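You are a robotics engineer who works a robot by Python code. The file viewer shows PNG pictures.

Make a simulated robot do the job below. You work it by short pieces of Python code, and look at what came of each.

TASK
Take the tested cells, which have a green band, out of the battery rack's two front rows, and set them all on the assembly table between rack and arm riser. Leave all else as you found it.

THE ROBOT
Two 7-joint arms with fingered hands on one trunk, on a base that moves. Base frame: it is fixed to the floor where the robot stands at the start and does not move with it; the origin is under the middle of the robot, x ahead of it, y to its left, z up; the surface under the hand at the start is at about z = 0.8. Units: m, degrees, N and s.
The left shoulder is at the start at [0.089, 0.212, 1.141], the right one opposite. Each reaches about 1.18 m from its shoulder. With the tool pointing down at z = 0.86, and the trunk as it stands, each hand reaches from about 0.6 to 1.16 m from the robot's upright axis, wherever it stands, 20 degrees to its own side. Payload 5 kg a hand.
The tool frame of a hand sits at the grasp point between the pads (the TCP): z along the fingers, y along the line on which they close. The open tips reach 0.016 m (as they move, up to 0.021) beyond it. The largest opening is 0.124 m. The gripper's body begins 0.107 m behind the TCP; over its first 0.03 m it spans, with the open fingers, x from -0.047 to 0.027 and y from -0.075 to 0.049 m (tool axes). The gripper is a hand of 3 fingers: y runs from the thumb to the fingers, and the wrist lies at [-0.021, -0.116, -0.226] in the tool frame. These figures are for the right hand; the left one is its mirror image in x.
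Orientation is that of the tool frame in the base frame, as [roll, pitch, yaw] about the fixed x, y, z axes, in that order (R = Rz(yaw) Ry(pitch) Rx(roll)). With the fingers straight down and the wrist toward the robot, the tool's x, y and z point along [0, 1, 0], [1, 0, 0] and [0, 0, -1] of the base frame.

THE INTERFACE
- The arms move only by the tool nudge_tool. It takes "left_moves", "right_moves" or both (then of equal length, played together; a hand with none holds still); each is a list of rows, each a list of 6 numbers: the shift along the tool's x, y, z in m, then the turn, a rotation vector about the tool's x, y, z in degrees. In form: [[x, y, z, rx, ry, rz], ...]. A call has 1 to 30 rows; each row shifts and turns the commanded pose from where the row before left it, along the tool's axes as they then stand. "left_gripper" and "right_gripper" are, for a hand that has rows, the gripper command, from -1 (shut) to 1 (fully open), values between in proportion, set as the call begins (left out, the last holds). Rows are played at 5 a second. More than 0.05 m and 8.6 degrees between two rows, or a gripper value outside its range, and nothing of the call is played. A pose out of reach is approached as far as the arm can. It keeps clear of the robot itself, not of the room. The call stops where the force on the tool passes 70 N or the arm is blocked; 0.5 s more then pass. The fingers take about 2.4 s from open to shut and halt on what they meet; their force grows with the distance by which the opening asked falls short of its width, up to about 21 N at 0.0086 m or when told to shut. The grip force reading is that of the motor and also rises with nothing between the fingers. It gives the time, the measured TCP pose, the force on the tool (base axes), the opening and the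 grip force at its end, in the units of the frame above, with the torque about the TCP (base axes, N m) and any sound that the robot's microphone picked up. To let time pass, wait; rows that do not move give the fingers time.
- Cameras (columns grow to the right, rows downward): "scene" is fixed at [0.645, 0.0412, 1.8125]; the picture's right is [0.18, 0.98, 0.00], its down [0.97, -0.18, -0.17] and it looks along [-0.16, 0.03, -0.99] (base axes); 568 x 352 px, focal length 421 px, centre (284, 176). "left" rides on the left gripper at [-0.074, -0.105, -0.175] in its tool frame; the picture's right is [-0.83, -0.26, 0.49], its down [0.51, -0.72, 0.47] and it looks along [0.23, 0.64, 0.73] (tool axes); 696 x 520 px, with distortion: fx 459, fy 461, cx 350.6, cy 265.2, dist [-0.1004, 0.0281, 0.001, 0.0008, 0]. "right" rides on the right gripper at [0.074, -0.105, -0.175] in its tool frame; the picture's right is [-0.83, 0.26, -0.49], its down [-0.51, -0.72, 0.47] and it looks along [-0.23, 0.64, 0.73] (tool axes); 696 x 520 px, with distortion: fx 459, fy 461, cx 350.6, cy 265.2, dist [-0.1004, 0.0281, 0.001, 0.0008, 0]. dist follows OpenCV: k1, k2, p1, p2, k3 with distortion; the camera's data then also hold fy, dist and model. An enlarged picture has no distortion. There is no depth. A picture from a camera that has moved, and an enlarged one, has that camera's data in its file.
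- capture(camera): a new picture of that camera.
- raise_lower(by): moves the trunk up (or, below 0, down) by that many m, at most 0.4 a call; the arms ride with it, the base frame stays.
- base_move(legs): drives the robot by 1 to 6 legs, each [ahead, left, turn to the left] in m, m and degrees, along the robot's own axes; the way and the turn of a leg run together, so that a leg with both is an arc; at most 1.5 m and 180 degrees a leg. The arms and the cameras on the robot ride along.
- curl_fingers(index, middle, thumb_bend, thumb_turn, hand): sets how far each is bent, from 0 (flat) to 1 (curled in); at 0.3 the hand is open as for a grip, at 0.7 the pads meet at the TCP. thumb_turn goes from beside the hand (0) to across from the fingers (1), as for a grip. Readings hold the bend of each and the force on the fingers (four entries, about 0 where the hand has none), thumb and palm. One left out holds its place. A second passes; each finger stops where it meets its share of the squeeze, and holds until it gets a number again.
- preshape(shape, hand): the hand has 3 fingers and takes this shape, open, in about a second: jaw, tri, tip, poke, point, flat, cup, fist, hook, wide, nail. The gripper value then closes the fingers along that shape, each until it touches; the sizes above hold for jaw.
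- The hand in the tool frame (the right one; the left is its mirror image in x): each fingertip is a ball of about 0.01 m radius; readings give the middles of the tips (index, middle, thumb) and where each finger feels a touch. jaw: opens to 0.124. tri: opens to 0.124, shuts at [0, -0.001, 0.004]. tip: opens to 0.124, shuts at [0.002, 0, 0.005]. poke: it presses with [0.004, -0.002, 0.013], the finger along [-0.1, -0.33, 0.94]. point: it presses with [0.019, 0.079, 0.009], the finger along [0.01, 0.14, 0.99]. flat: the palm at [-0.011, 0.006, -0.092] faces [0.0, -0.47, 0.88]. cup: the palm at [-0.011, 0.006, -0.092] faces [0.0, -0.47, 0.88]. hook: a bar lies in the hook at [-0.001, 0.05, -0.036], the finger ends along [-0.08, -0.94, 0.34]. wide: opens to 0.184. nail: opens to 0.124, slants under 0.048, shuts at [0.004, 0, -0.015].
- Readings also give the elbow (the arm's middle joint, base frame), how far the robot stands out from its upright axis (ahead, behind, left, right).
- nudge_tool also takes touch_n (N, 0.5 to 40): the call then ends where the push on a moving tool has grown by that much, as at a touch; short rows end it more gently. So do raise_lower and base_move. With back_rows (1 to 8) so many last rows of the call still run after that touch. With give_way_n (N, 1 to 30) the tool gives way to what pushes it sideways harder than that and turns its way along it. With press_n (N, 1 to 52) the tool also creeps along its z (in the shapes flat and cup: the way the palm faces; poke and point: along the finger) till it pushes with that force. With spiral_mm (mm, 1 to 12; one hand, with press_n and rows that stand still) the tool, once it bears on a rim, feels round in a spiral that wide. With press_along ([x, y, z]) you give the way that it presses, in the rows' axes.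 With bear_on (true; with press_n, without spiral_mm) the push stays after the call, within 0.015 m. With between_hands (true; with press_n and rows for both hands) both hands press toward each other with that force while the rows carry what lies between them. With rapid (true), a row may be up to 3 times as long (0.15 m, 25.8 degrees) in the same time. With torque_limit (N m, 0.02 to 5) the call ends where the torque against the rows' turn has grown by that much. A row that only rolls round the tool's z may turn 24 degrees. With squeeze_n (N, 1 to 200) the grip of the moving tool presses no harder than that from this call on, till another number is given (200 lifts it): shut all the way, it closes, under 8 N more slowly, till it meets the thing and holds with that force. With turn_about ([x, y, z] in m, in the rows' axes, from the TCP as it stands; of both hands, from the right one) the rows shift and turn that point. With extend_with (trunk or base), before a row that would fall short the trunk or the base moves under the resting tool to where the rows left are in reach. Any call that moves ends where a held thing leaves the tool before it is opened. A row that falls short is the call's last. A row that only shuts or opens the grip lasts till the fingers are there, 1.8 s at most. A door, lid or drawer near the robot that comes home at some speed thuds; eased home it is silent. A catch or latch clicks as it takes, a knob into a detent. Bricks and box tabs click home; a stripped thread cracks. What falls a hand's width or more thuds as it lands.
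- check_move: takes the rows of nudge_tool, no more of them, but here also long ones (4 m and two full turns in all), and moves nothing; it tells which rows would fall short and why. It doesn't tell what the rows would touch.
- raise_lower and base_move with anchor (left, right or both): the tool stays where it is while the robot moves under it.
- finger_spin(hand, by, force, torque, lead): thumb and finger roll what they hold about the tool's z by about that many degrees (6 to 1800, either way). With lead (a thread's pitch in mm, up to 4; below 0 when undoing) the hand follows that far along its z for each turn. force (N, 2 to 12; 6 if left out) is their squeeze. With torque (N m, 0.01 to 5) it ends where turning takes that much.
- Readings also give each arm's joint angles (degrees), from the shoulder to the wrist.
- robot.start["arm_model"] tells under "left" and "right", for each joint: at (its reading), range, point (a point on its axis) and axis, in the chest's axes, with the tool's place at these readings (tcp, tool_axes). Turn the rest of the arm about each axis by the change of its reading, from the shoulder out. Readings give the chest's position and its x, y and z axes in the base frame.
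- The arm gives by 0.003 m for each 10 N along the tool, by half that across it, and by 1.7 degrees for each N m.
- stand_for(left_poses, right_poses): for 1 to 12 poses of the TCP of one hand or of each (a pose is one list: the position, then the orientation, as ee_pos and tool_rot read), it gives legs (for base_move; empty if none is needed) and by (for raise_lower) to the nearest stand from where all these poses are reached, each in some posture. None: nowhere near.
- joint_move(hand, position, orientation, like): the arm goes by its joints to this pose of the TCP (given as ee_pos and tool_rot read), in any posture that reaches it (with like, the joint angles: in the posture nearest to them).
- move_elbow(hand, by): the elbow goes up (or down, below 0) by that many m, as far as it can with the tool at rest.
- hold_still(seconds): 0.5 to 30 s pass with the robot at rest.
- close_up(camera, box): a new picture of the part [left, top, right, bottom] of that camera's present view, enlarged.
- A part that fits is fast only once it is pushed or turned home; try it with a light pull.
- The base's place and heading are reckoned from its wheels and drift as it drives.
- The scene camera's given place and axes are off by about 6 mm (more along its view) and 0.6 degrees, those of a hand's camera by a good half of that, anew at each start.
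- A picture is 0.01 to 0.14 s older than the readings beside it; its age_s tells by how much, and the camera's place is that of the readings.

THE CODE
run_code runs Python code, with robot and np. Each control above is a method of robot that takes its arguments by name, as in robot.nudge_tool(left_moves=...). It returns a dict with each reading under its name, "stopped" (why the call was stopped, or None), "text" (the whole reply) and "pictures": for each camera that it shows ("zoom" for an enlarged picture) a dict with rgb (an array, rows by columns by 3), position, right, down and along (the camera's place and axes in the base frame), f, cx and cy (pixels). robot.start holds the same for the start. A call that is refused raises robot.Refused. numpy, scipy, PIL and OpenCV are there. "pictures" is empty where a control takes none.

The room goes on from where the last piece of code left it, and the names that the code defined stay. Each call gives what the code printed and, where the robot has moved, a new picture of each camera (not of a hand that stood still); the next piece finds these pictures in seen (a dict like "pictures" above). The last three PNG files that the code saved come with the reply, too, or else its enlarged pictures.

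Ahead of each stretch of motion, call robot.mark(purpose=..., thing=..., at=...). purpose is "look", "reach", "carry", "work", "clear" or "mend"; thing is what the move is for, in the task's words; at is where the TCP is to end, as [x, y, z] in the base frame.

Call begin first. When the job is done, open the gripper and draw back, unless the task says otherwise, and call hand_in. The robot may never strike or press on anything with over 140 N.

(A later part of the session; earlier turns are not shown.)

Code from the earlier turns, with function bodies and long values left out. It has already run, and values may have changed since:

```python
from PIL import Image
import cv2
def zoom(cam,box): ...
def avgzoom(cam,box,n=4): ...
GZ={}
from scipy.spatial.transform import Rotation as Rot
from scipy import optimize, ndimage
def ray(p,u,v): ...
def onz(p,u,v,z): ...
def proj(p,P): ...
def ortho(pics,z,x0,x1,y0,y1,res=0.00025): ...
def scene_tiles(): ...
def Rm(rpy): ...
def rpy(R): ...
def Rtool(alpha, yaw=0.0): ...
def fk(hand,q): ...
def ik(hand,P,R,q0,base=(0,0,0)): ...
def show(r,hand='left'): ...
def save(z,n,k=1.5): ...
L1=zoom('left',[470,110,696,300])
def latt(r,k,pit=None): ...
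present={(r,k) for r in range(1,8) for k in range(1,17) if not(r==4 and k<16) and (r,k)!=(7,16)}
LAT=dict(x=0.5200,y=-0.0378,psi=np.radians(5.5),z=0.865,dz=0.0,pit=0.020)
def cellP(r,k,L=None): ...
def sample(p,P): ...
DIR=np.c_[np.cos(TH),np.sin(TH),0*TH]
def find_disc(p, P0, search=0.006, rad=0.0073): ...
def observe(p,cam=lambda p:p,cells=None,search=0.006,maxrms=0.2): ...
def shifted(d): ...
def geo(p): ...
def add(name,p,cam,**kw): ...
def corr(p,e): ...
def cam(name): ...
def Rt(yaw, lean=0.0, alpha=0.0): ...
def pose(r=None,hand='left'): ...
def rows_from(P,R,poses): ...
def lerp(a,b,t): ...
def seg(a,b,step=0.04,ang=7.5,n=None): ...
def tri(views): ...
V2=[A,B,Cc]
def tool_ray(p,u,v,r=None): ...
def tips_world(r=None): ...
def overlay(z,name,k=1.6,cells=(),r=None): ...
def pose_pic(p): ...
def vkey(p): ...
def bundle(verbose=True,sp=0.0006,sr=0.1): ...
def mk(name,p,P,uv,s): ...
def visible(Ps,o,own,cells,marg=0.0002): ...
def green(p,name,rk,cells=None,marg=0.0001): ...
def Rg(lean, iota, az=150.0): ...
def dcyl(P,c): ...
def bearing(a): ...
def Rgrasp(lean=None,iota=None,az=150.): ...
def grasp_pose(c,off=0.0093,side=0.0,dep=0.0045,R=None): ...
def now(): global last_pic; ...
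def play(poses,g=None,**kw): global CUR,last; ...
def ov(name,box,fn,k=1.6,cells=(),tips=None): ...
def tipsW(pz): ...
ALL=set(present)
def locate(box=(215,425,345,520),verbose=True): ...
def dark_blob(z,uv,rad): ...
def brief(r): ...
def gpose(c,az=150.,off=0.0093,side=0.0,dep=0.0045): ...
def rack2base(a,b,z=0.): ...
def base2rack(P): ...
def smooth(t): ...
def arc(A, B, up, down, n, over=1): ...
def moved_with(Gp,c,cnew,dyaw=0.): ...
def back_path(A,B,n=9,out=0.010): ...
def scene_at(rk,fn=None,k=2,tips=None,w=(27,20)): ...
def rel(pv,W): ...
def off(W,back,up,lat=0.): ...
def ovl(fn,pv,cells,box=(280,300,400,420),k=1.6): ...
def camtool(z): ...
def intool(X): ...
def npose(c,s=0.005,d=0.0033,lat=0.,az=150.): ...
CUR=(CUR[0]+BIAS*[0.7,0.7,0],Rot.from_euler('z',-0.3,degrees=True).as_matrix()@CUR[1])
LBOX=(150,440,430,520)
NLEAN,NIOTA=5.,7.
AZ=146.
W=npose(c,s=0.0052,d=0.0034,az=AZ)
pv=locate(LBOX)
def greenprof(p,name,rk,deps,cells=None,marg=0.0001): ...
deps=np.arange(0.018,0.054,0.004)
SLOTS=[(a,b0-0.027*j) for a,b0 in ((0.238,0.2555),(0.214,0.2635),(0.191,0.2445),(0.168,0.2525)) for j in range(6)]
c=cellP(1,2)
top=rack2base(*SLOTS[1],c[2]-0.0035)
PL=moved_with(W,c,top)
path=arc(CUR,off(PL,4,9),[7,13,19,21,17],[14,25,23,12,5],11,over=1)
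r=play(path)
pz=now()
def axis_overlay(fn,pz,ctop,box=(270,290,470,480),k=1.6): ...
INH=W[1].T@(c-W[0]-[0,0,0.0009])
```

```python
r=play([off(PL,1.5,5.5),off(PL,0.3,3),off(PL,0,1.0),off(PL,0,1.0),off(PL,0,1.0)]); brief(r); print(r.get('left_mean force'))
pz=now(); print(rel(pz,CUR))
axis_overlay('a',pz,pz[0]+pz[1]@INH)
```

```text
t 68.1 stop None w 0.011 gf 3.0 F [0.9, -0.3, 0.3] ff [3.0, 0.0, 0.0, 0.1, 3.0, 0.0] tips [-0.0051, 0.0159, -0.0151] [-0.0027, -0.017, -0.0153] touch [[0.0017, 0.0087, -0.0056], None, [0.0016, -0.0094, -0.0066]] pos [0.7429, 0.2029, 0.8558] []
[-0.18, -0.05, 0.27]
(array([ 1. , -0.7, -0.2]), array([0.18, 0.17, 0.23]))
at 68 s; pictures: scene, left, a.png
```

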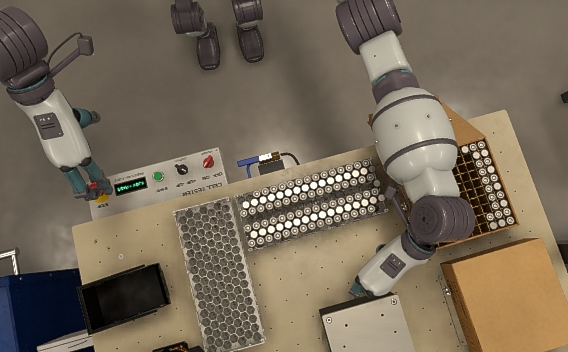

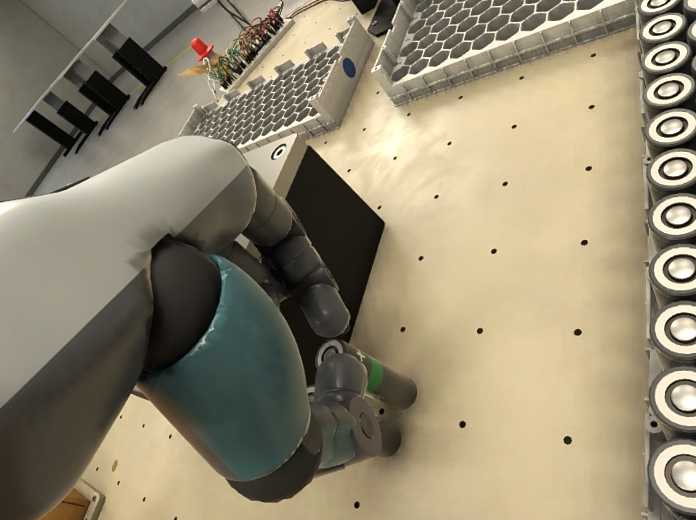

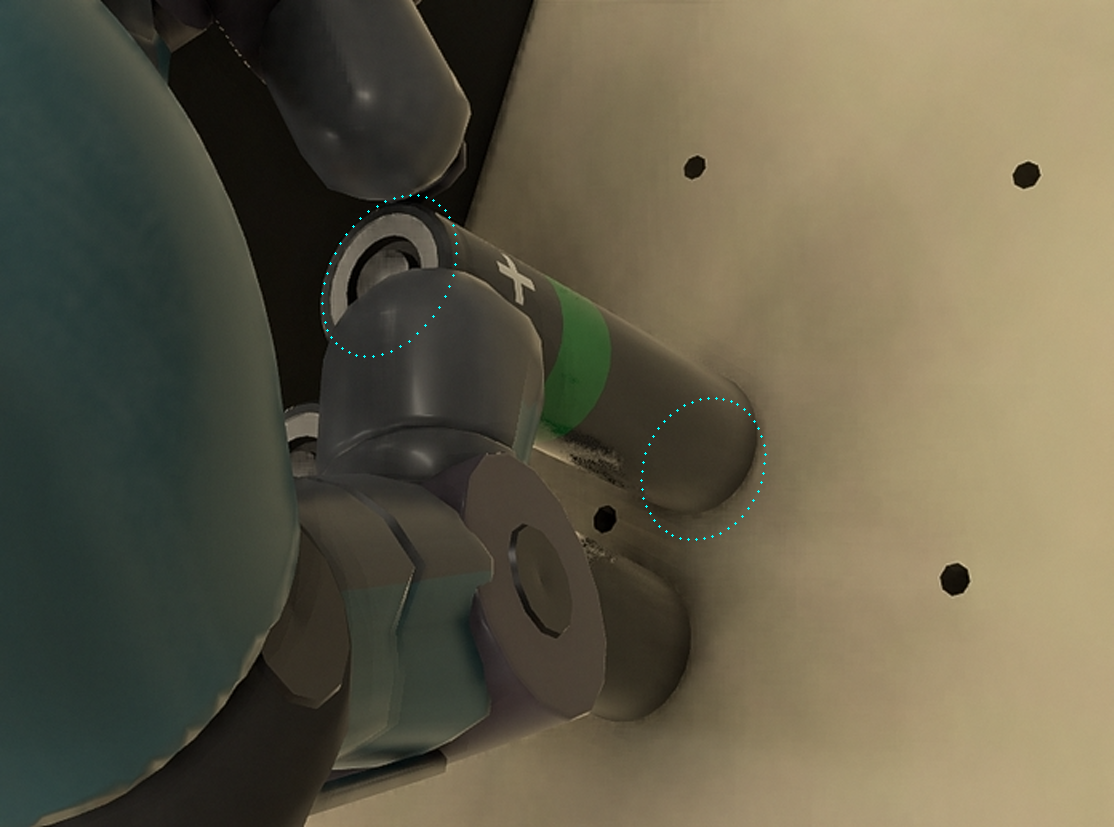

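```python
LBOXES=[(150,430,330,520),(260,430,400,520),(265,270,385,390),(230,150,400,290)]
def locate2(boxes=None,verbose=True,prior=None):
    zs=[zoom('left',list(b)) for b in (boxes or LBOXES)]; P,R=pose_pic(zs[0]); q0s=[cam('left')(z) for z in zs]; e=np.zeros(6)
    def moved(q0,e):
        q=dict(q0); D=Rot.from_rotvec(e[3:]).as_matrix(); q['position']=P+e[:3]+D@(q0['position']-P)
        for k in('right','down','along'): q[k]=D@q0[k]
        return q
    for search in (0.004,0.0015):
        obs=[observe(z,lambda p:moved(q0,e),cells=present,search=search,maxrms=0.2) for z,q0 in zip(zs,q0s)]
        dat=[(q0,np.array([cellP(*o[0]) for o in ob]),np.array([o[1] for o in ob])) for q0,ob in zip(q0s,obs) if ob]
        n=sum(len(o) for o in obs)
        if n<2: print('few cells',n); return P,R
        def f(x):
            res=[]
            for q0,Pc,uv in dat:
                q=moved(q0,x); d=(Pc-q['position'])@q['along']; res.append(((proj(q,Pc)-uv)*d[:,None]/q['f']/0.0001).ravel())
            return np.r_[np.concatenate(res),x[:3]/0.0012,x[3:]/np.radians(0.15)]
        s=optimize.least_squares(f,e,x_scale=0.001,loss='cauchy',f_scale=2); e=s.x
    sd=np.sqrt(np.diag(np.linalg.inv(s.jac.T@s.jac)))
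    if verbose: print('locate',[len(o) for o in obs],'shift',np.round(e[:3]*1000,1),'sd',np.round(sd[:3]*1000,2),'res',np.round(np.median(np.abs(s.fun[:-6])),2))
    return P+e[:3],Rot.from_rotvec(e[3:]).as_matrix()@R
GOPEN=-0.77
def target(rk,s=0.0055): return npose(cellP(*rk),s=s,d=0.0026,lat=-0.0003,az=AZ)
def let_go(name):
    A=CUR; robot.mark(purpose='clear',thing=name,at=list(map(float,off(A,3,14)[0])))
    return play([A,off(A,0.3,2),off(A,1.5,7),off(A,3,16)],g=GOPEN)
def go_to(rk,name,bias=np.zeros(3),n=8):
    T=target(rk); robot.mark(purpose='reach',thing=name,at=list(map(float,T[0])))
    B=off((T[0]-bias,T[1]),4.5,0)
    return play(arc(CUR,off(B,4,6),[9,4],[6,11],n,over=2)+[off(B,1.5,1.5),B]),B
r=let_go('second tested cell of the front row'); brief(r)
r,B=go_to((1,3),'third tested cell of the front row'); brief(r)
pv=locate2(); print('minus wanted: in,lat,z',rel(pv,B))
_=ovl('a',pv,[(1,3),(2,2),(2,1)],box=(255,260,395,420))
_=ov('right',[0,100,70,190],'b',1.6,[(1,3),(2,1)])
```

```text
t 69.5 stop None w 0.0136 gf 0.0 F [0.2, 0.0, 0.7] ff [0.0, 0.0, 0.1, 0.1, 0.0, 0.0] tips [-0.0049, 0.0166, -0.0132] [-0.0035, -0.0184, -0.0162] touch None pos [0.7384, 0.202, 0.8699] []
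t 71.7 stop None w 0.0137 gf 0.1 F [0.4, 0.4, -0.3] ff [0.1, 0.1, 0.1, 0.0, 0.2, 0.0] tips [-0.0049, 0.0166, -0.0132] [-0.0035, -0.0184, -0.0162] touch None pos [0.5187, -0.0118, 0.8593] []
locate [4, 0, 0, 0] shift [-0.5  1.2 -0.6] sd [0.68 0.24 0.6 ] res 0.51
minus wanted: in,lat,z (array([-0.4, -0.3,  0.4]), array([0.22, 0.07, 0.06]))
at 72 s; pictures: scene, left, a.png, b.png
```

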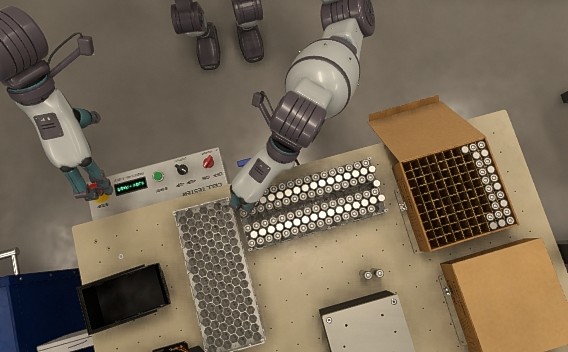

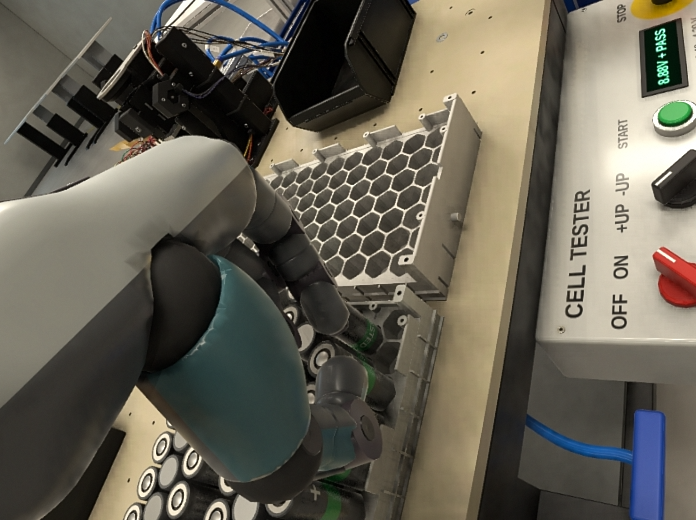

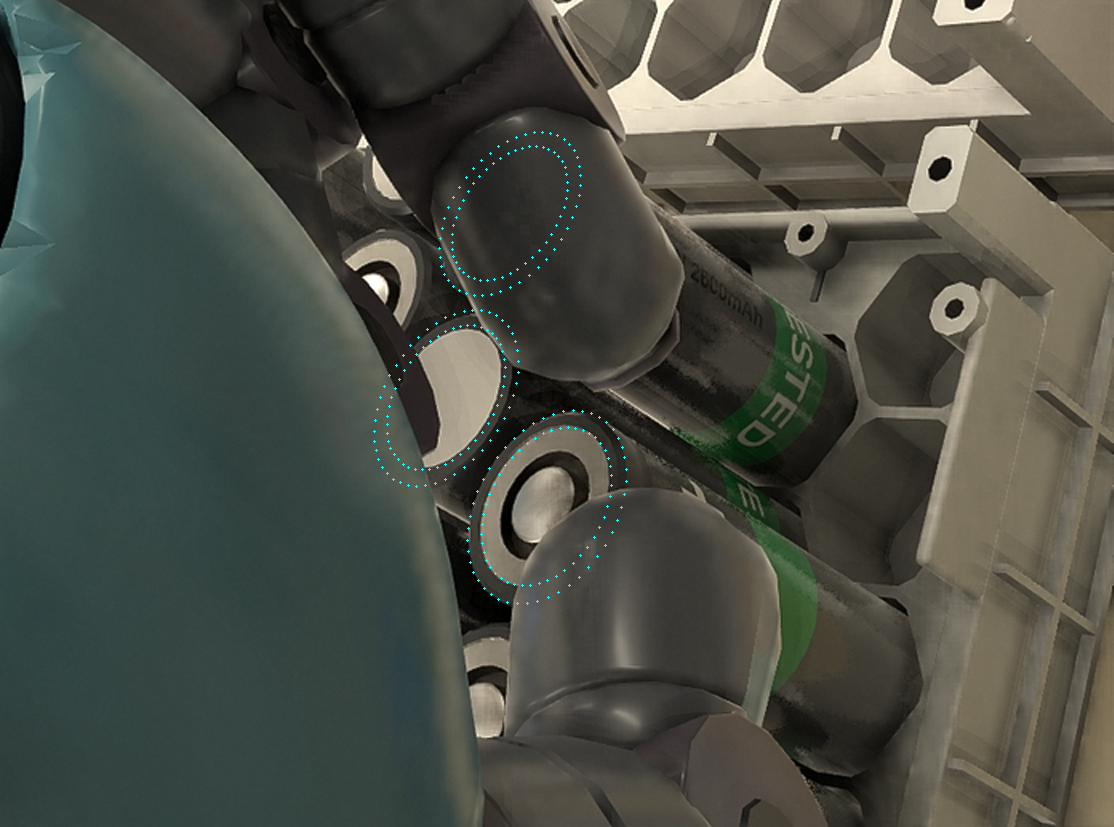

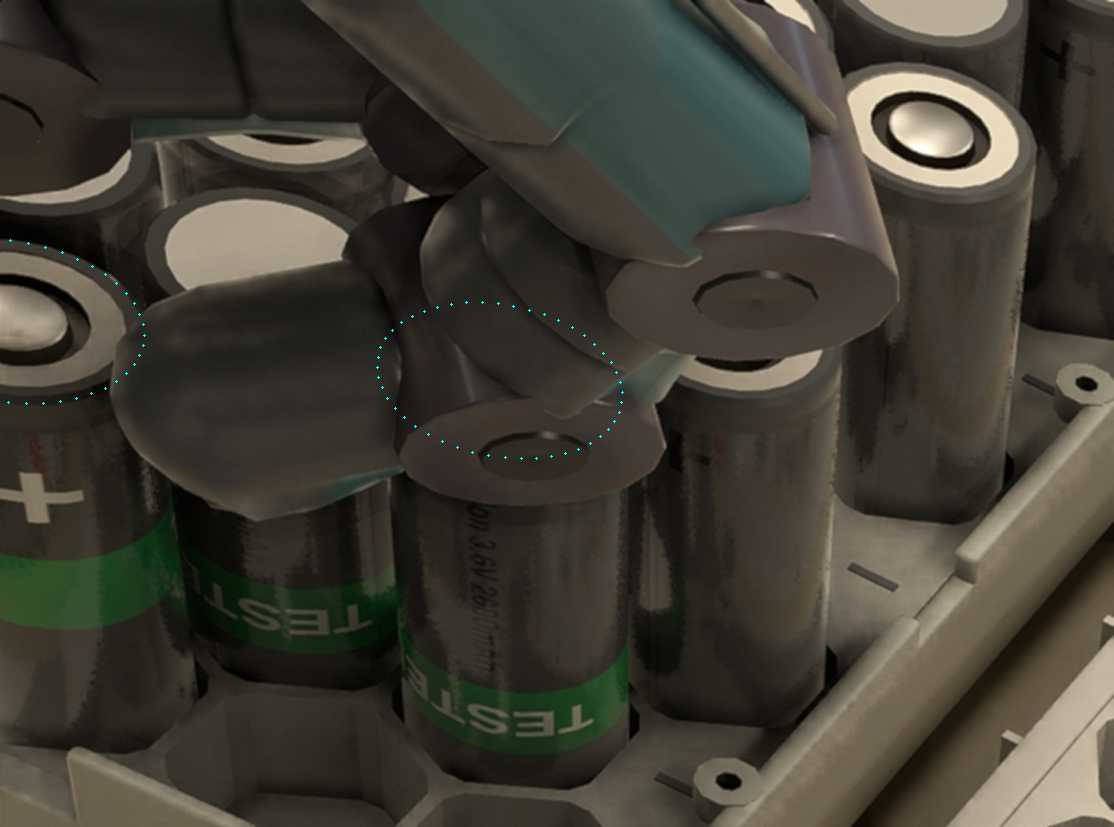

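```python
def grip(rk,pv,B,sq=6):
    global W
    T=target(rk); e=pv[0]-B[0]; e=np.clip(e,-0.0025,0.0025)
    W=(CUR[0]+(T[0]-(B[0]+e))+bearing(60)*0.0004,CUR[1])
    r=play([lerp(CUR,W,0.55),W]); brief(r)
    r=play([W],g=-1,squeeze_n=sq); brief(r); return r
r=grip((1,3),pv,B)
pv=locate2(LBOXES[:2]); print('minus target: in,lat,z',rel(pv,target((1,3))))
_=ovl('a',pv,[(1,3),(2,2),(2,1)],box=(255,260,395,420))
if r['left_width']>0.0095:
    robot.mark(purpose='carry',thing='third tested cell of the front row',at=list(map(float,rack2base(*SLOTS[2],0.855))))
    r=play([off(W,0.4,1.5),off(W,0.8,4.5),off(W,1.0,8)]); brief(r); present.discard((1,3))
    pv=locate2(LBOXES[:2]); print('minus target: in,lat,z',rel(pv,target((1,3))))
    _=ovl('b',pv,[tuple(cellP(1,3)+[0,0,0.007]),(2,2)],box=(255,260,395,420))
```

```text
t 72.6 stop None w 0.0143 gf 0.0 F [-3.8, -0.5, 1.5] ff [1.2, 0.1, 0.0, 0.1, 2.1, 0.1] tips [-0.0049, 0.0166, -0.0132] [-0.0036, -0.0177, -0.0158] touch [[-0.0016, 0.0231, -0.0069], None, [0.0051, -0.0182, -0.0107]] pos [0.5227, -0.0083, 0.8589] []
t 73.8 stop None w 0.0106 gf 6.2 F [-2.8, -1.0, 1.9] ff [7.3, 0.0, 0.0, 0.0, 9.0, 0.1] tips [-0.0045, 0.0155, -0.0148] [-0.0044, -0.0166, -0.0159] touch [[0.0014, 0.0114, -0.0056], None, [0.0021, -0.0118, -0.0079]] pos [0.5226, -0.0083, 0.8591] []
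locate [5, 0] shift [-0.9 -0.3 -0.2] sd [0.7  0.23 0.63] res 0.76
minus target: in,lat,z (array([ 0.2, -0.2,  1. ]), array([0.36, 0.21, 0.12]))
t 74.9 stop None w 0.0101 gf 3.2 F [0.4, 0.4, -0.8] ff [3.0, 0.0, 0.0, 0.0, 3.1, 0.0] tips [-0.006, 0.0164, -0.0133] [-0.0033, -0.0167, -0.0165] touch [[0.0003, 0.0088, -0.0063], None, [0.0007, -0.0088, -0.0056]] pos [0.5221, -0.0098, 0.8653] []
locate [6, 0] shift [-1.1 -0.4 -0.2] sd [0.63 0.22 0.6 ] res 0.45
minus target: in,lat,z (array([-0.6,  0.2,  7.1]), array([0.34, 0.16, 0.05]))
at 75 s; pictures: scene, left, a.png, b.png
```

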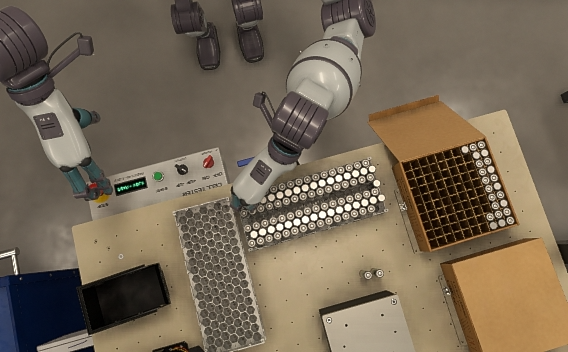

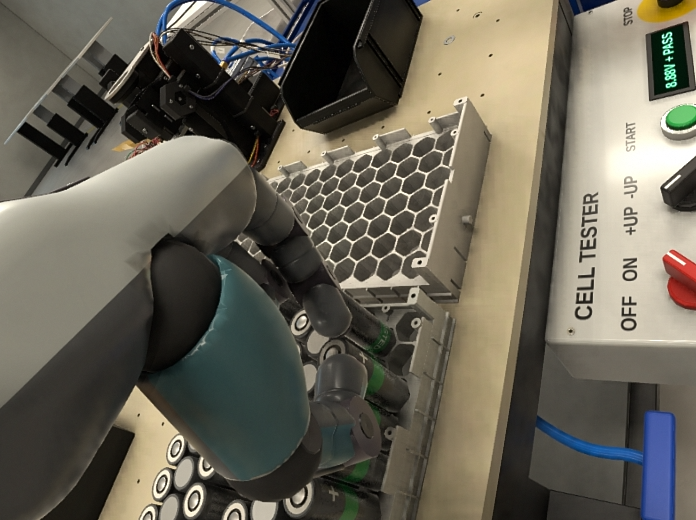

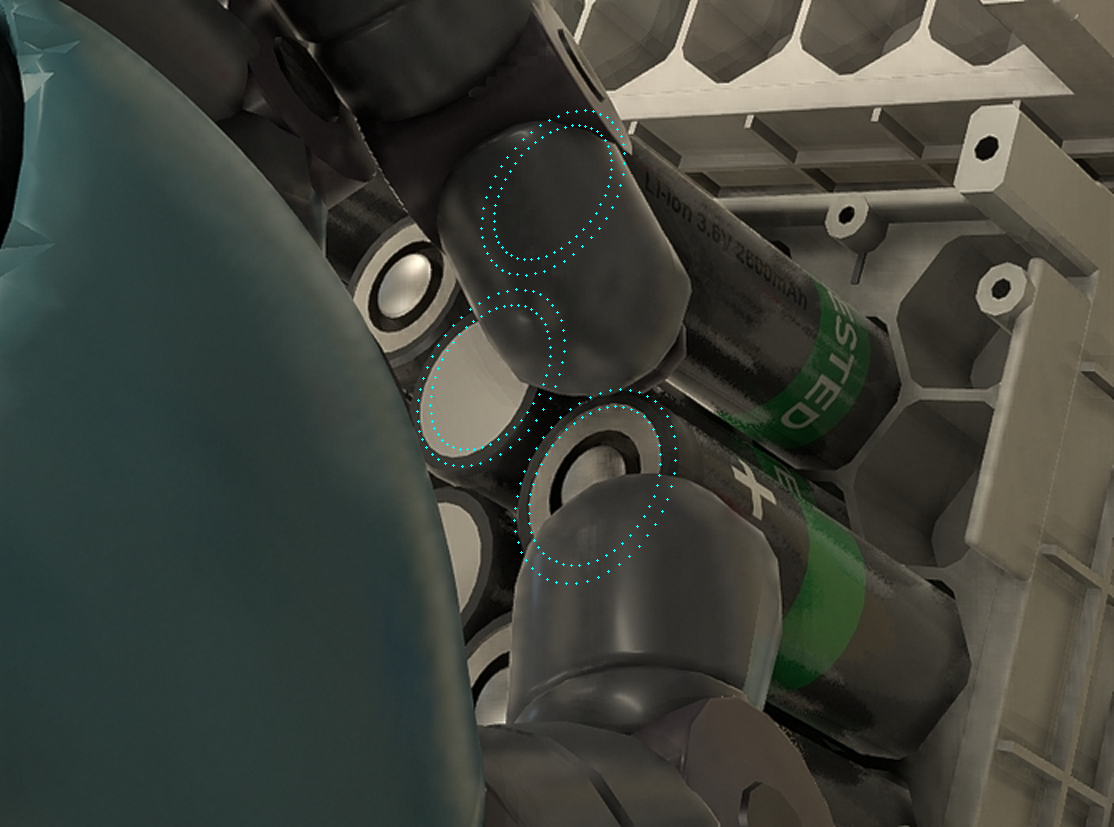

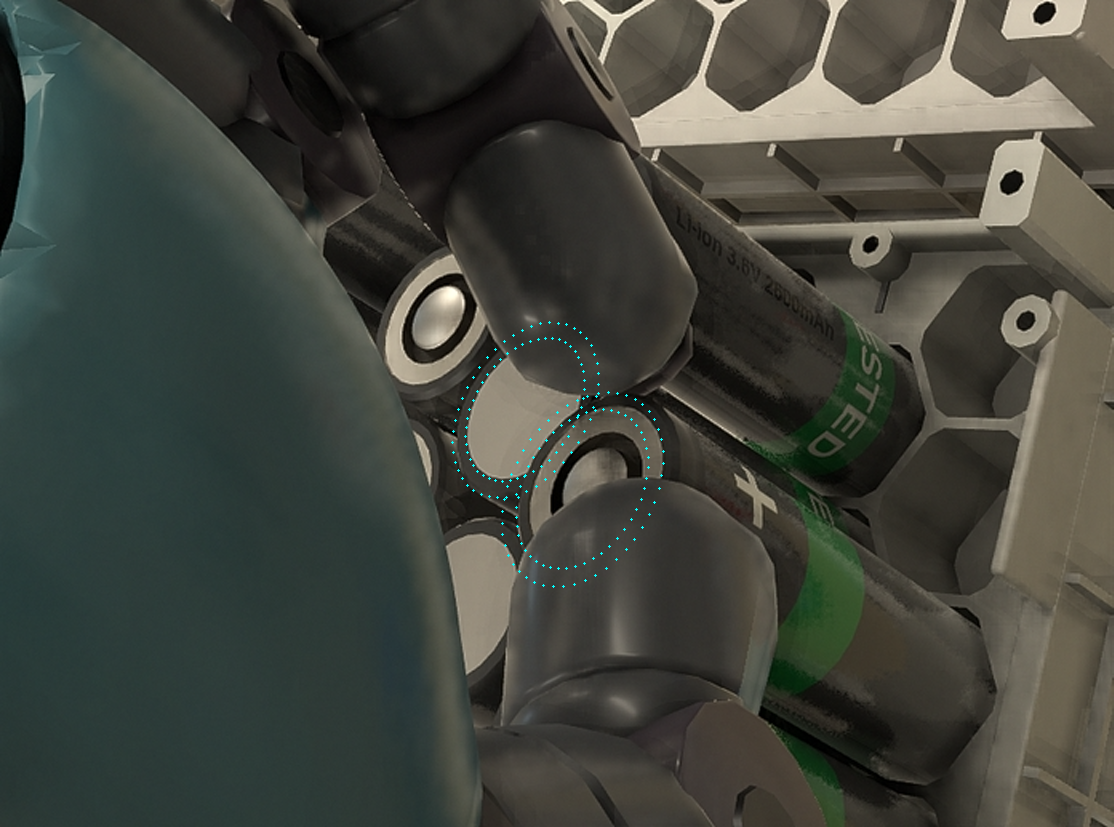

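```python
def place_pose(i,r_=1):
    top=rack2base(*SLOTS[i],LAT['z']+(LAT['dz'] if r_==2 else 0)-0.0035); return npose(top,s=0.0055,d=0.0026,lat=-0.0003,az=AZ)
def carry(name,i,r_=1,up=(1.5,3,5,9,15,20,19,13),first=True):
    PL=place_pose(i,r_); robot.mark(purpose='carry',thing=name,at=list(map(float,PL[0])))
    d=np.linalg.norm((PL[0]-CUR[0])[:2]); n=int(np.clip(np.ceil(d/0.032),6,11))
    path=arc(CUR,off(PL,4,9),list(up),[14,25,23,12,5],n,over=1)
    if first:
        bk=[0.4,0.8,1.0]+[1.0]*(len(up)-4)+[0.5]
        for j,b in enumerate(bk): path[j]=off(path[j],b,0)
    r=play(path+[off(PL,1.5,4.5),off(PL,0.3,1.8),PL,PL,PL]); brief(r); print('  mean force',r.get('left_mean force'))
    return r
ORD=['','first','second','third','fourth','fifth','sixth','seventh','eighth','ninth','tenth','eleventh','twelfth','thirteenth','fourteenth','fifteenth','sixteenth']
def nm(rk): return ORD[rk[1]]+' tested cell of the '+('front' if rk[0]==1 else 'second')+' row'
def brief(r): print('  t',r['time'],'stop',r['stopped'],'w',r['left_width'],'gf',r['left_grasp_force'],'F',r['left_ft_force'],'ff',r['left_finger forces'][0],r['left_finger forces'][4],'touch',[None if t is None else np.round(np.array(t)*1000,1).tolist() for t in (r.get('left_touch') or [])],[l for l in r['text'].split('\n') if any(w in l for w in ('sound','hear','thud','click'))])
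def held(r): return r['stopped'] is None and r['left_width']>0.009 and r['left_finger forces'][0]>1.2 and r['left_finger forces'][4]>1.2
r=carry(nm((1,3)),2,up=(7,13,19,21,17),first=False)
pz=now(); axis_overlay('a',pz,pz[0]+pz[1]@INH)
if held(r):
    brief(let_go(nm((1,3)))); r,B=go_to((1,4),nm((1,4))); brief(r)
    pv=locate2(LBOXES[:2]); print('minus wanted: in,lat,z',rel(pv,B))
    _=ovl('b',pv,[(1,4),(2,3)],box=(255,260,395,420))
    _=ov('scene',[300,230,420,305],'c',2)
```

```text
t 79.7 stop None w 0.0101 gf 3.1 F [0.1, -0.7, 2.1] ff 3.5 3.3 touch [[1.3, 9.5, -6.7], None, [0.5, -9.2, -6.4]] []
  mean force [-0.14, -0.35, 1.36]
  t 81.2 stop None w 0.014 gf 0.0 F [0.0, 0.7, 0.1] ff 0.0 0.1 touch [] []
  t 83.5 stop None w 0.0138 gf 0.1 F [-0.6, 0.1, -0.5] ff 0.2 0.1 touch [] []
locate [4, 0] shift [-0.9  0.8 -0.5] sd [0.75 0.24 0.63] res 0.43
minus wanted: in,lat,z (array([-0. ,  0.2,  0.2]), array([0.27, 0.1 , 0.15]))
at 83 s; pictures: scene, left, a.png, b.png, c.png
```

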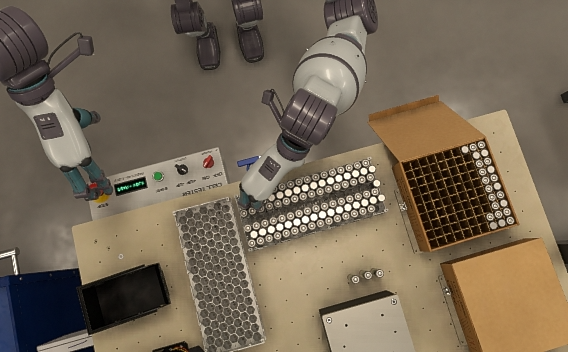

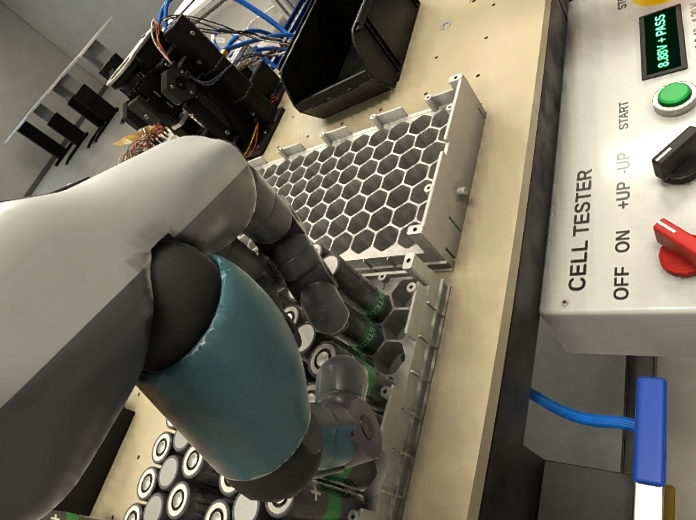

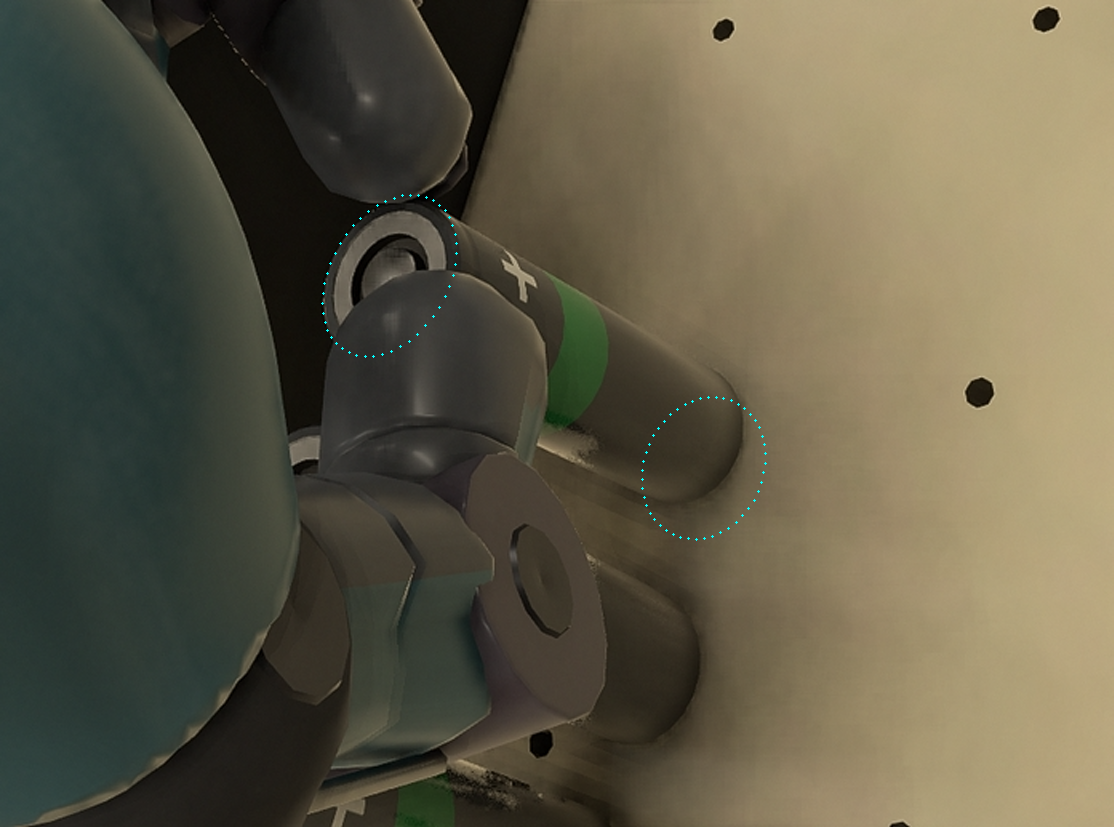

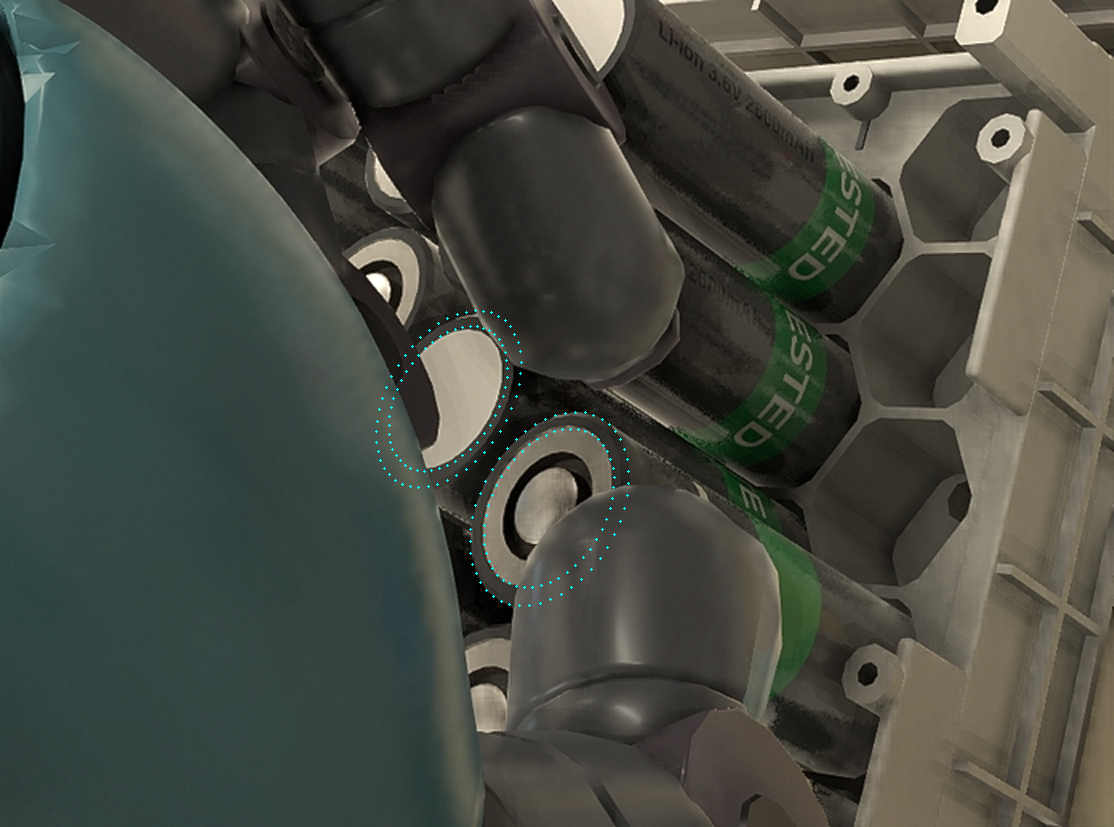

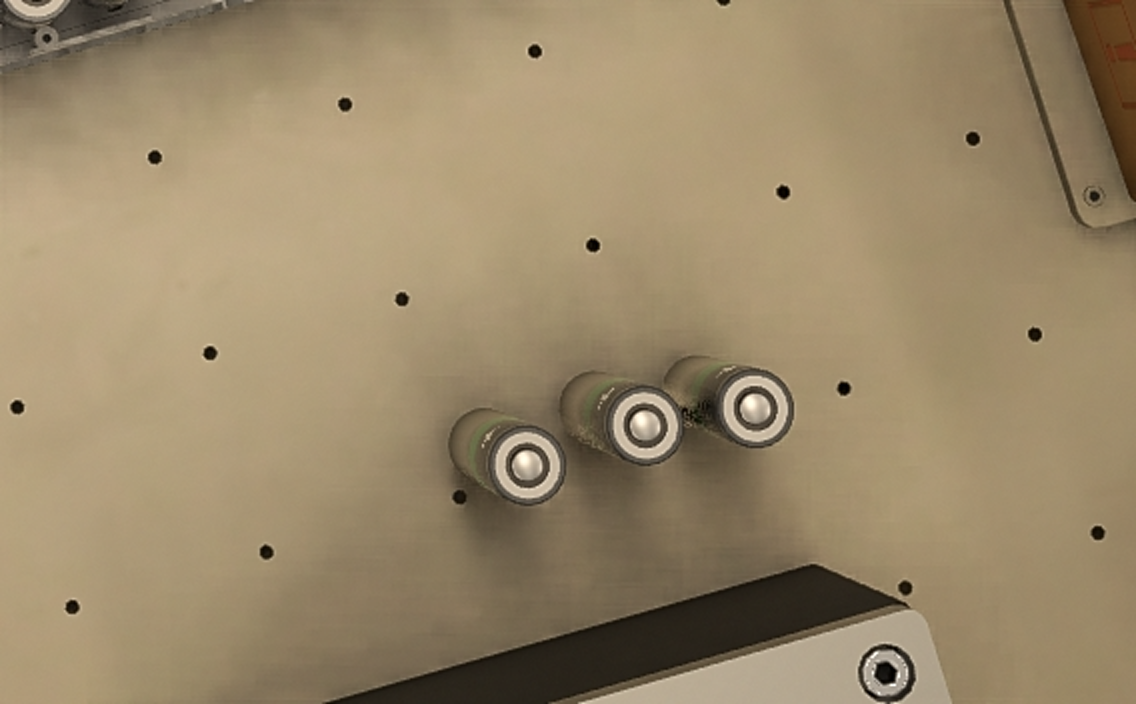

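```python
def place_pose(i,r_=1):
    global NIOTA
    top=rack2base(*SLOTS[i],LAT['z']+(LAT['dz'] if r_==2 else 0)-0.0028)
    T=npose(top,s=0.0055,d=0.0026,lat=-0.0003,az=AZ); piv=top-[0,0,0.0037]
    D=Rot.from_rotvec(bearing(AZ-90)*np.radians(3.5)).as_matrix()
    if (D@np.array([0,0,-1.]))@bearing(AZ)>0: D=D.T
    return piv+D@(T[0]-piv),D@T[1]
def grip(rk,pv,B,sq=5.5):
    global W
    T=target(rk); e=np.clip(pv[0]-B[0],-0.0025,0.0025)
    W=(CUR[0]+(T[0]-(B[0]+e))-[0,0,0.0001],CUR[1])
    r=play([lerp(CUR,W,0.55),W]); brief(r)
    r=play([W],g=-1,squeeze_n=sq); brief(r); return r
def placed_report(n):
    out=[]; z=zoom('scene',[305,225,400,300]); q=cam('scene')(z)
    for i in range(n):
        P=rack2base(*SLOTS[i],0.8655); d=find_disc(q,P,0.008)
        out.append(None if d is None else tuple(np.round((base2rack(d[0])-SLOTS[i])*1000,1).tolist()))
    print('placed, off their places (a,b) mm:',out); return z
placed_report(3)
def cycle(rk,slot,nxt,show_pics=True):
    global pv,B
    r=grip(rk,pv,B)
    if not held(r) or r['left_width']>0.0135: print('NO HOLD'); _=ovl('a',locate2(LBOXES[:2]),[rk],box=(255,260,395,420)); return False
    present.discard(rk); r=carry(nm(rk),slot,rk[0])
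    pz=now(); PLt=rack2base(*SLOTS[slot],0.8655); axis_overlay('a',pz,PLt)
    if not held(r) or r['left_mean force'][2]<-0.2: print('CHECK PLACE'); return False
    brief(let_go(nm(rk)))
    if nxt is None: return True
    r,B=go_to(nxt,nm(nxt)); brief(r)
    pv=locate2(LBOXES[:2]); print('minus wanted: in,lat,z',rel(pv,B)[0])
    _=ovl('b',pv,[nxt],box=(255,240,415,420))
    save(placed_report(slot+1),'c',1.5); return True
cycle((1,4),3,(1,5))
```

```text
placed, off their places (a,b) mm: [(4.5, -3.3), (1.3, -2.1), (2.4, -4.1)]
  t 84.3 stop None w 0.0145 gf 0.0 F [-1.0, -0.8, 0.0] ff 0.0 1.3 touch [None, None, [4.5, -16.8, -11.0]] []
  t 85.5 stop None w 0.0123 gf 3.0 F [-0.9, -1.1, 0.3] ff 3.7 5.2 touch [[0.7, 10.2, -6.1], None, [2.6, -11.5, -7.5]] []
  t 90.6 stop None w 0.0122 gf 3.2 F [-0.8, 0.0, -0.4] ff 3.2 3.5 touch [[0.6, 9.6, -6.1], None, [2.2, -9.8, -5.7]] []
  mean force [0.04, 0.36, 0.05]
  t 92.0 stop None w 0.0137 gf 0.1 F [0.7, -0.6, -0.7] ff 0.1 0.1 touch [] []
  t 94.3 stop None w 0.0138 gf 0.1 F [0.0, 0.5, -0.7] ff 0.1 0.0 touch [] []
locate [4, 0] shift [-0.9  0.6 -0. ] sd [0.66 0.22 0.58] res 0.43
minus wanted: in,lat,z [ 1.7 -1.1  0.4]
placed, off their places (a,b) mm: [(4.5, -3.3), (1.3, -2.1), (2.4, -4.1), (-0.8, 1.1)]
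at 94 s; pictures: scene, left, a.png, b.png, c.png
```

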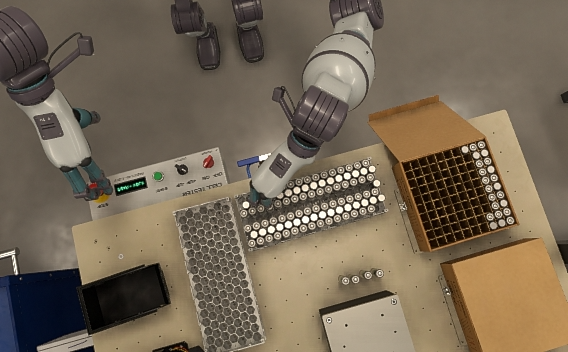

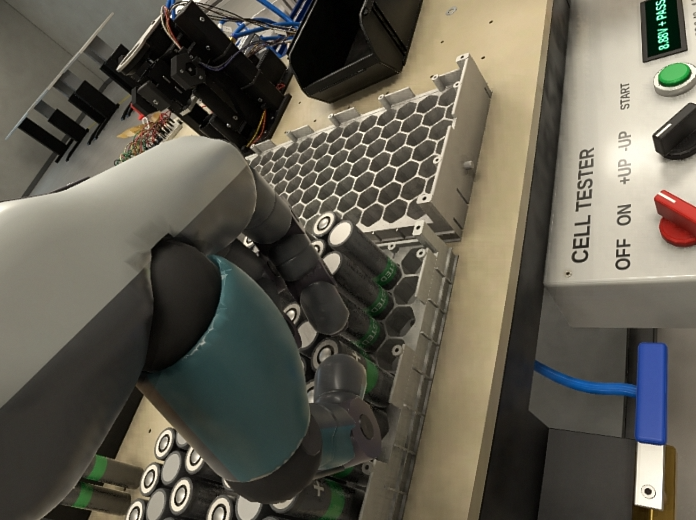

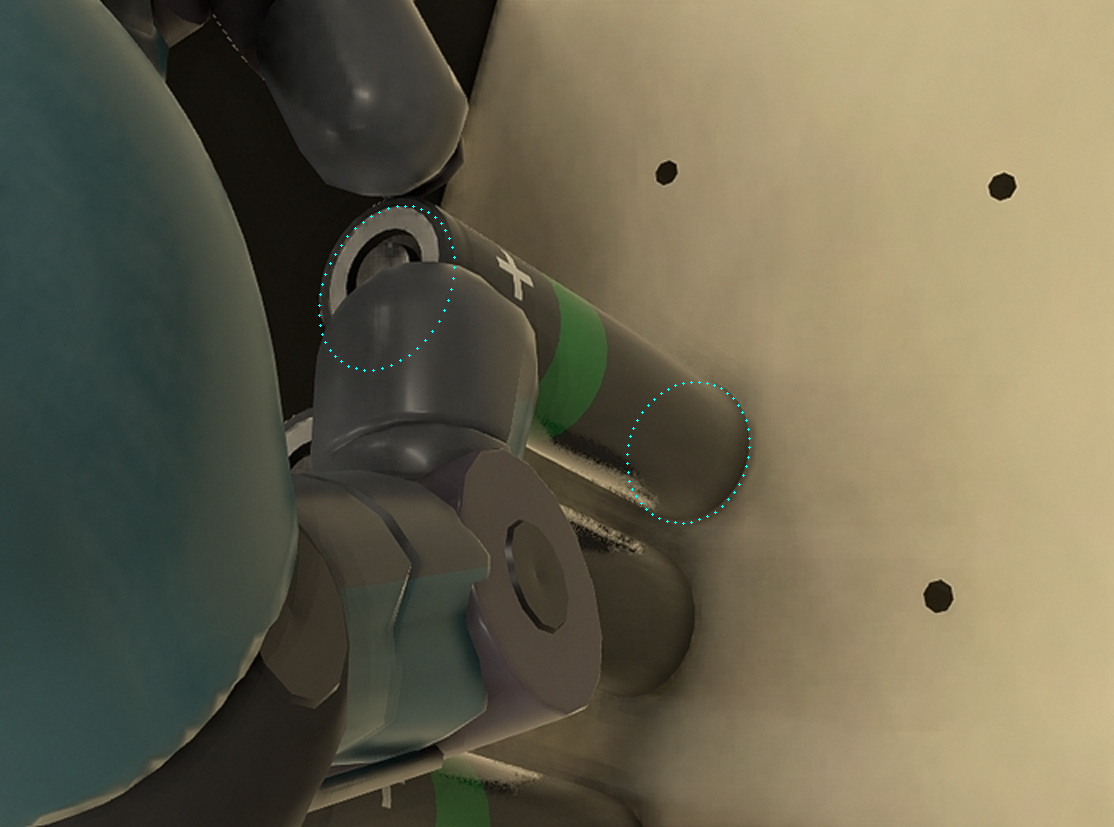

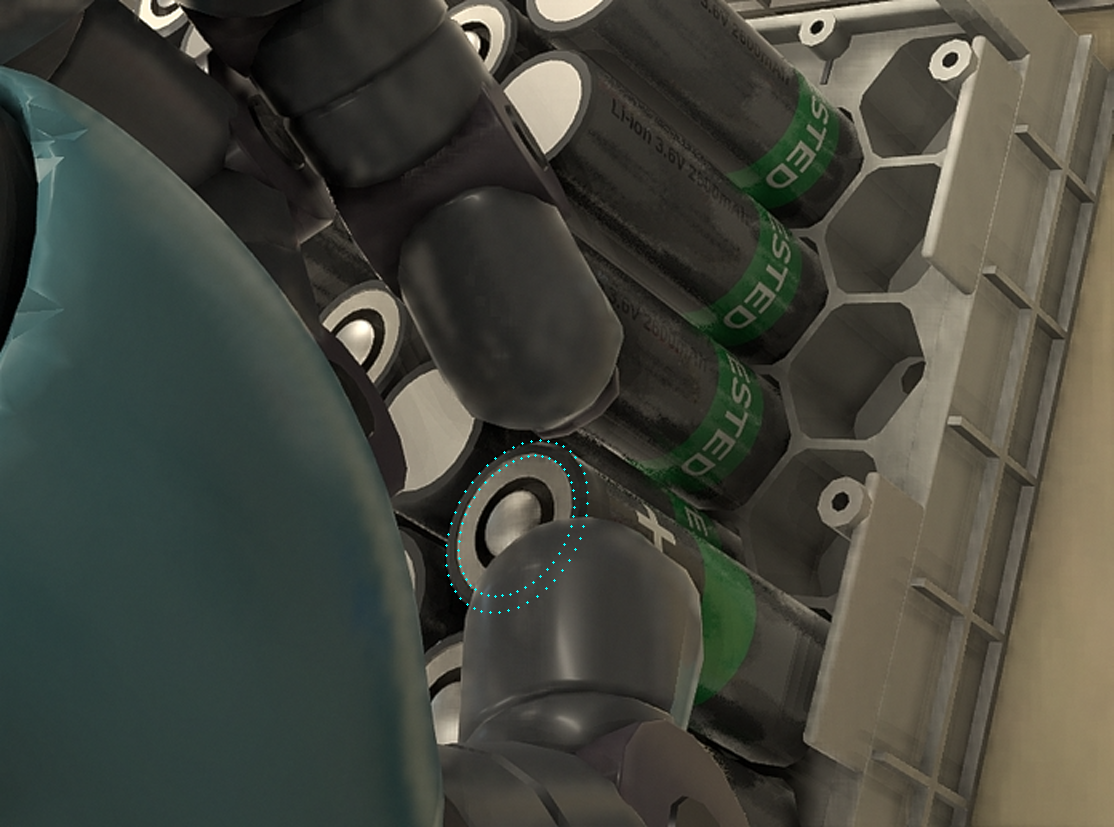

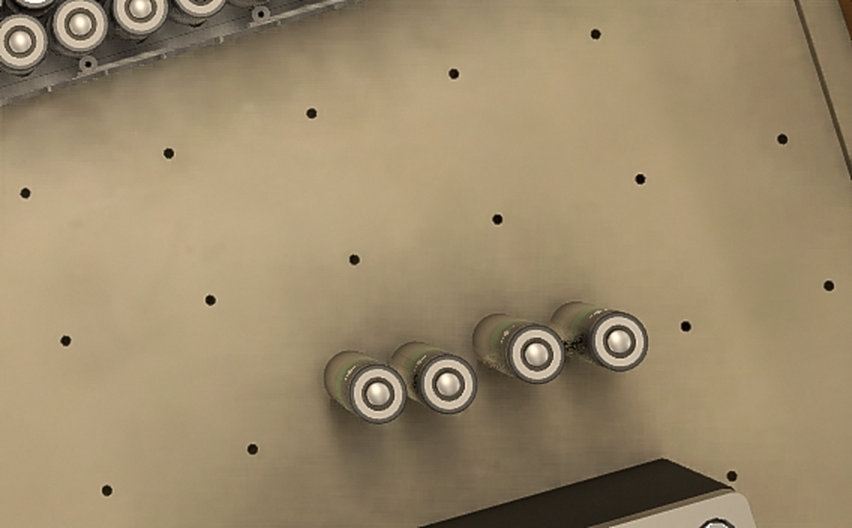

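```python
TILTC=2.5
def place_pose(i,r_=1):
    top=rack2base(*SLOTS[i],LAT['z']+(LAT['dz'] if r_==2 else 0)-0.0030)
    T=npose(top,s=0.0055,d=0.0026,lat=-0.0003,az=AZ); piv=top-[0,0,0.0037]
    D=Rot.from_rotvec(bearing(AZ-90)*np.radians(TILTC)).as_matrix()
    if (D@np.array([0,0,-1.]))@bearing(AZ)>0: D=D.T
    return piv+D@(T[0]-piv),D@T[1]
ok=cycle((1,5),4,(1,6)) and cycle((1,6),5,(1,7)); print(ok)
```

```text
t 95.2 stop None w 0.014 gf 0.0 F [-0.7, -0.4, 1.4] ff 2.2 0.5 touch [[-3.0, 27.9, -7.9], None, [6.2, -16.3, -10.8]] []
  t 96.4 stop None w 0.0108 gf 5.6 F [-1.1, -0.6, 1.5] ff 7.2 6.2 touch [[-1.4, 13.2, -7.4], None, [2.0, -10.6, -6.6]] []
  t 101.3 stop None w 0.0098 gf 3.1 F [-0.5, -0.1, 0.3] ff 3.3 3.4 touch [[0.7, 8.6, -5.6], None, [1.2, -10.0, -5.7]] []
  mean force [0.04, 0.29, 0.22]
  t 103.1 stop None w 0.0151 gf 0.1 F [0.4, -0.2, 0.0] ff 0.0 0.0 touch [] []
  t 105.3 stop None w 0.0152 gf 0.0 F [0.2, 0.1, 0.2] ff 0.1 0.0 touch [] []
locate [4, 0] shift [-0.2  0.9  0.3] sd [0.64 0.23 0.57] res 0.56
minus wanted: in,lat,z [-1.   0.3 -0.2]
placed, off their places (a,b) mm: [(4.5, -3.3), (1.3, -2.1), (2.4, -4.1), (-0.8, 1.1), (1.9, -2.0)]
  t 106.3 stop None w 0.015 gf 0.1 F [-1.1, -0.8, 2.2] ff 1.2 1.5 touch [[-3.3, 27.3, -7.4], None, [6.3, -16.6, -11.6]] []
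  t 107.5 stop None w 0.012 gf 5.7 F [-2.5, 0.6, 3.1] ff 7.2 6.6 touch [[-2.2, 14.0, -6.4], None, [1.7, -11.1, -7.4]] []
  t 112.4 stop None w 0.0111 gf 3.1 F [0.1, -0.1, 0.1] ff 2.9 3.0 touch [[1.2, 9.8, -5.9], None, [1.5, -8.7, -5.9]] []
  mean force [0.4, 0.6, -0.01]
  t 113.8 stop None w 0.0139 gf 0.0 F [-0.3, -0.7, -0.6] ff 0.0 0.1 touch [] []
  t 116.1 stop None w 0.0139 gf 0.1 F [0.0, 0.3, 0.3] ff 0.0 0.0 touch [] []
locate [4, 0] shift [-0.8 -0.1  0.3] sd [0.68 0.24 0.6 ] res 0.69
minus wanted: in,lat,z [0.6 0.  0.2]
placed, off their places (a,b) mm: [(4.5, -3.3), (1.3, -2.1), (2.4, -4.1), (-0.8, 1.1), (1.9, -2.0), (2.3, -1.8)]
True
at 116 s; pictures: scene, left, a.png, b.png, c.png
```

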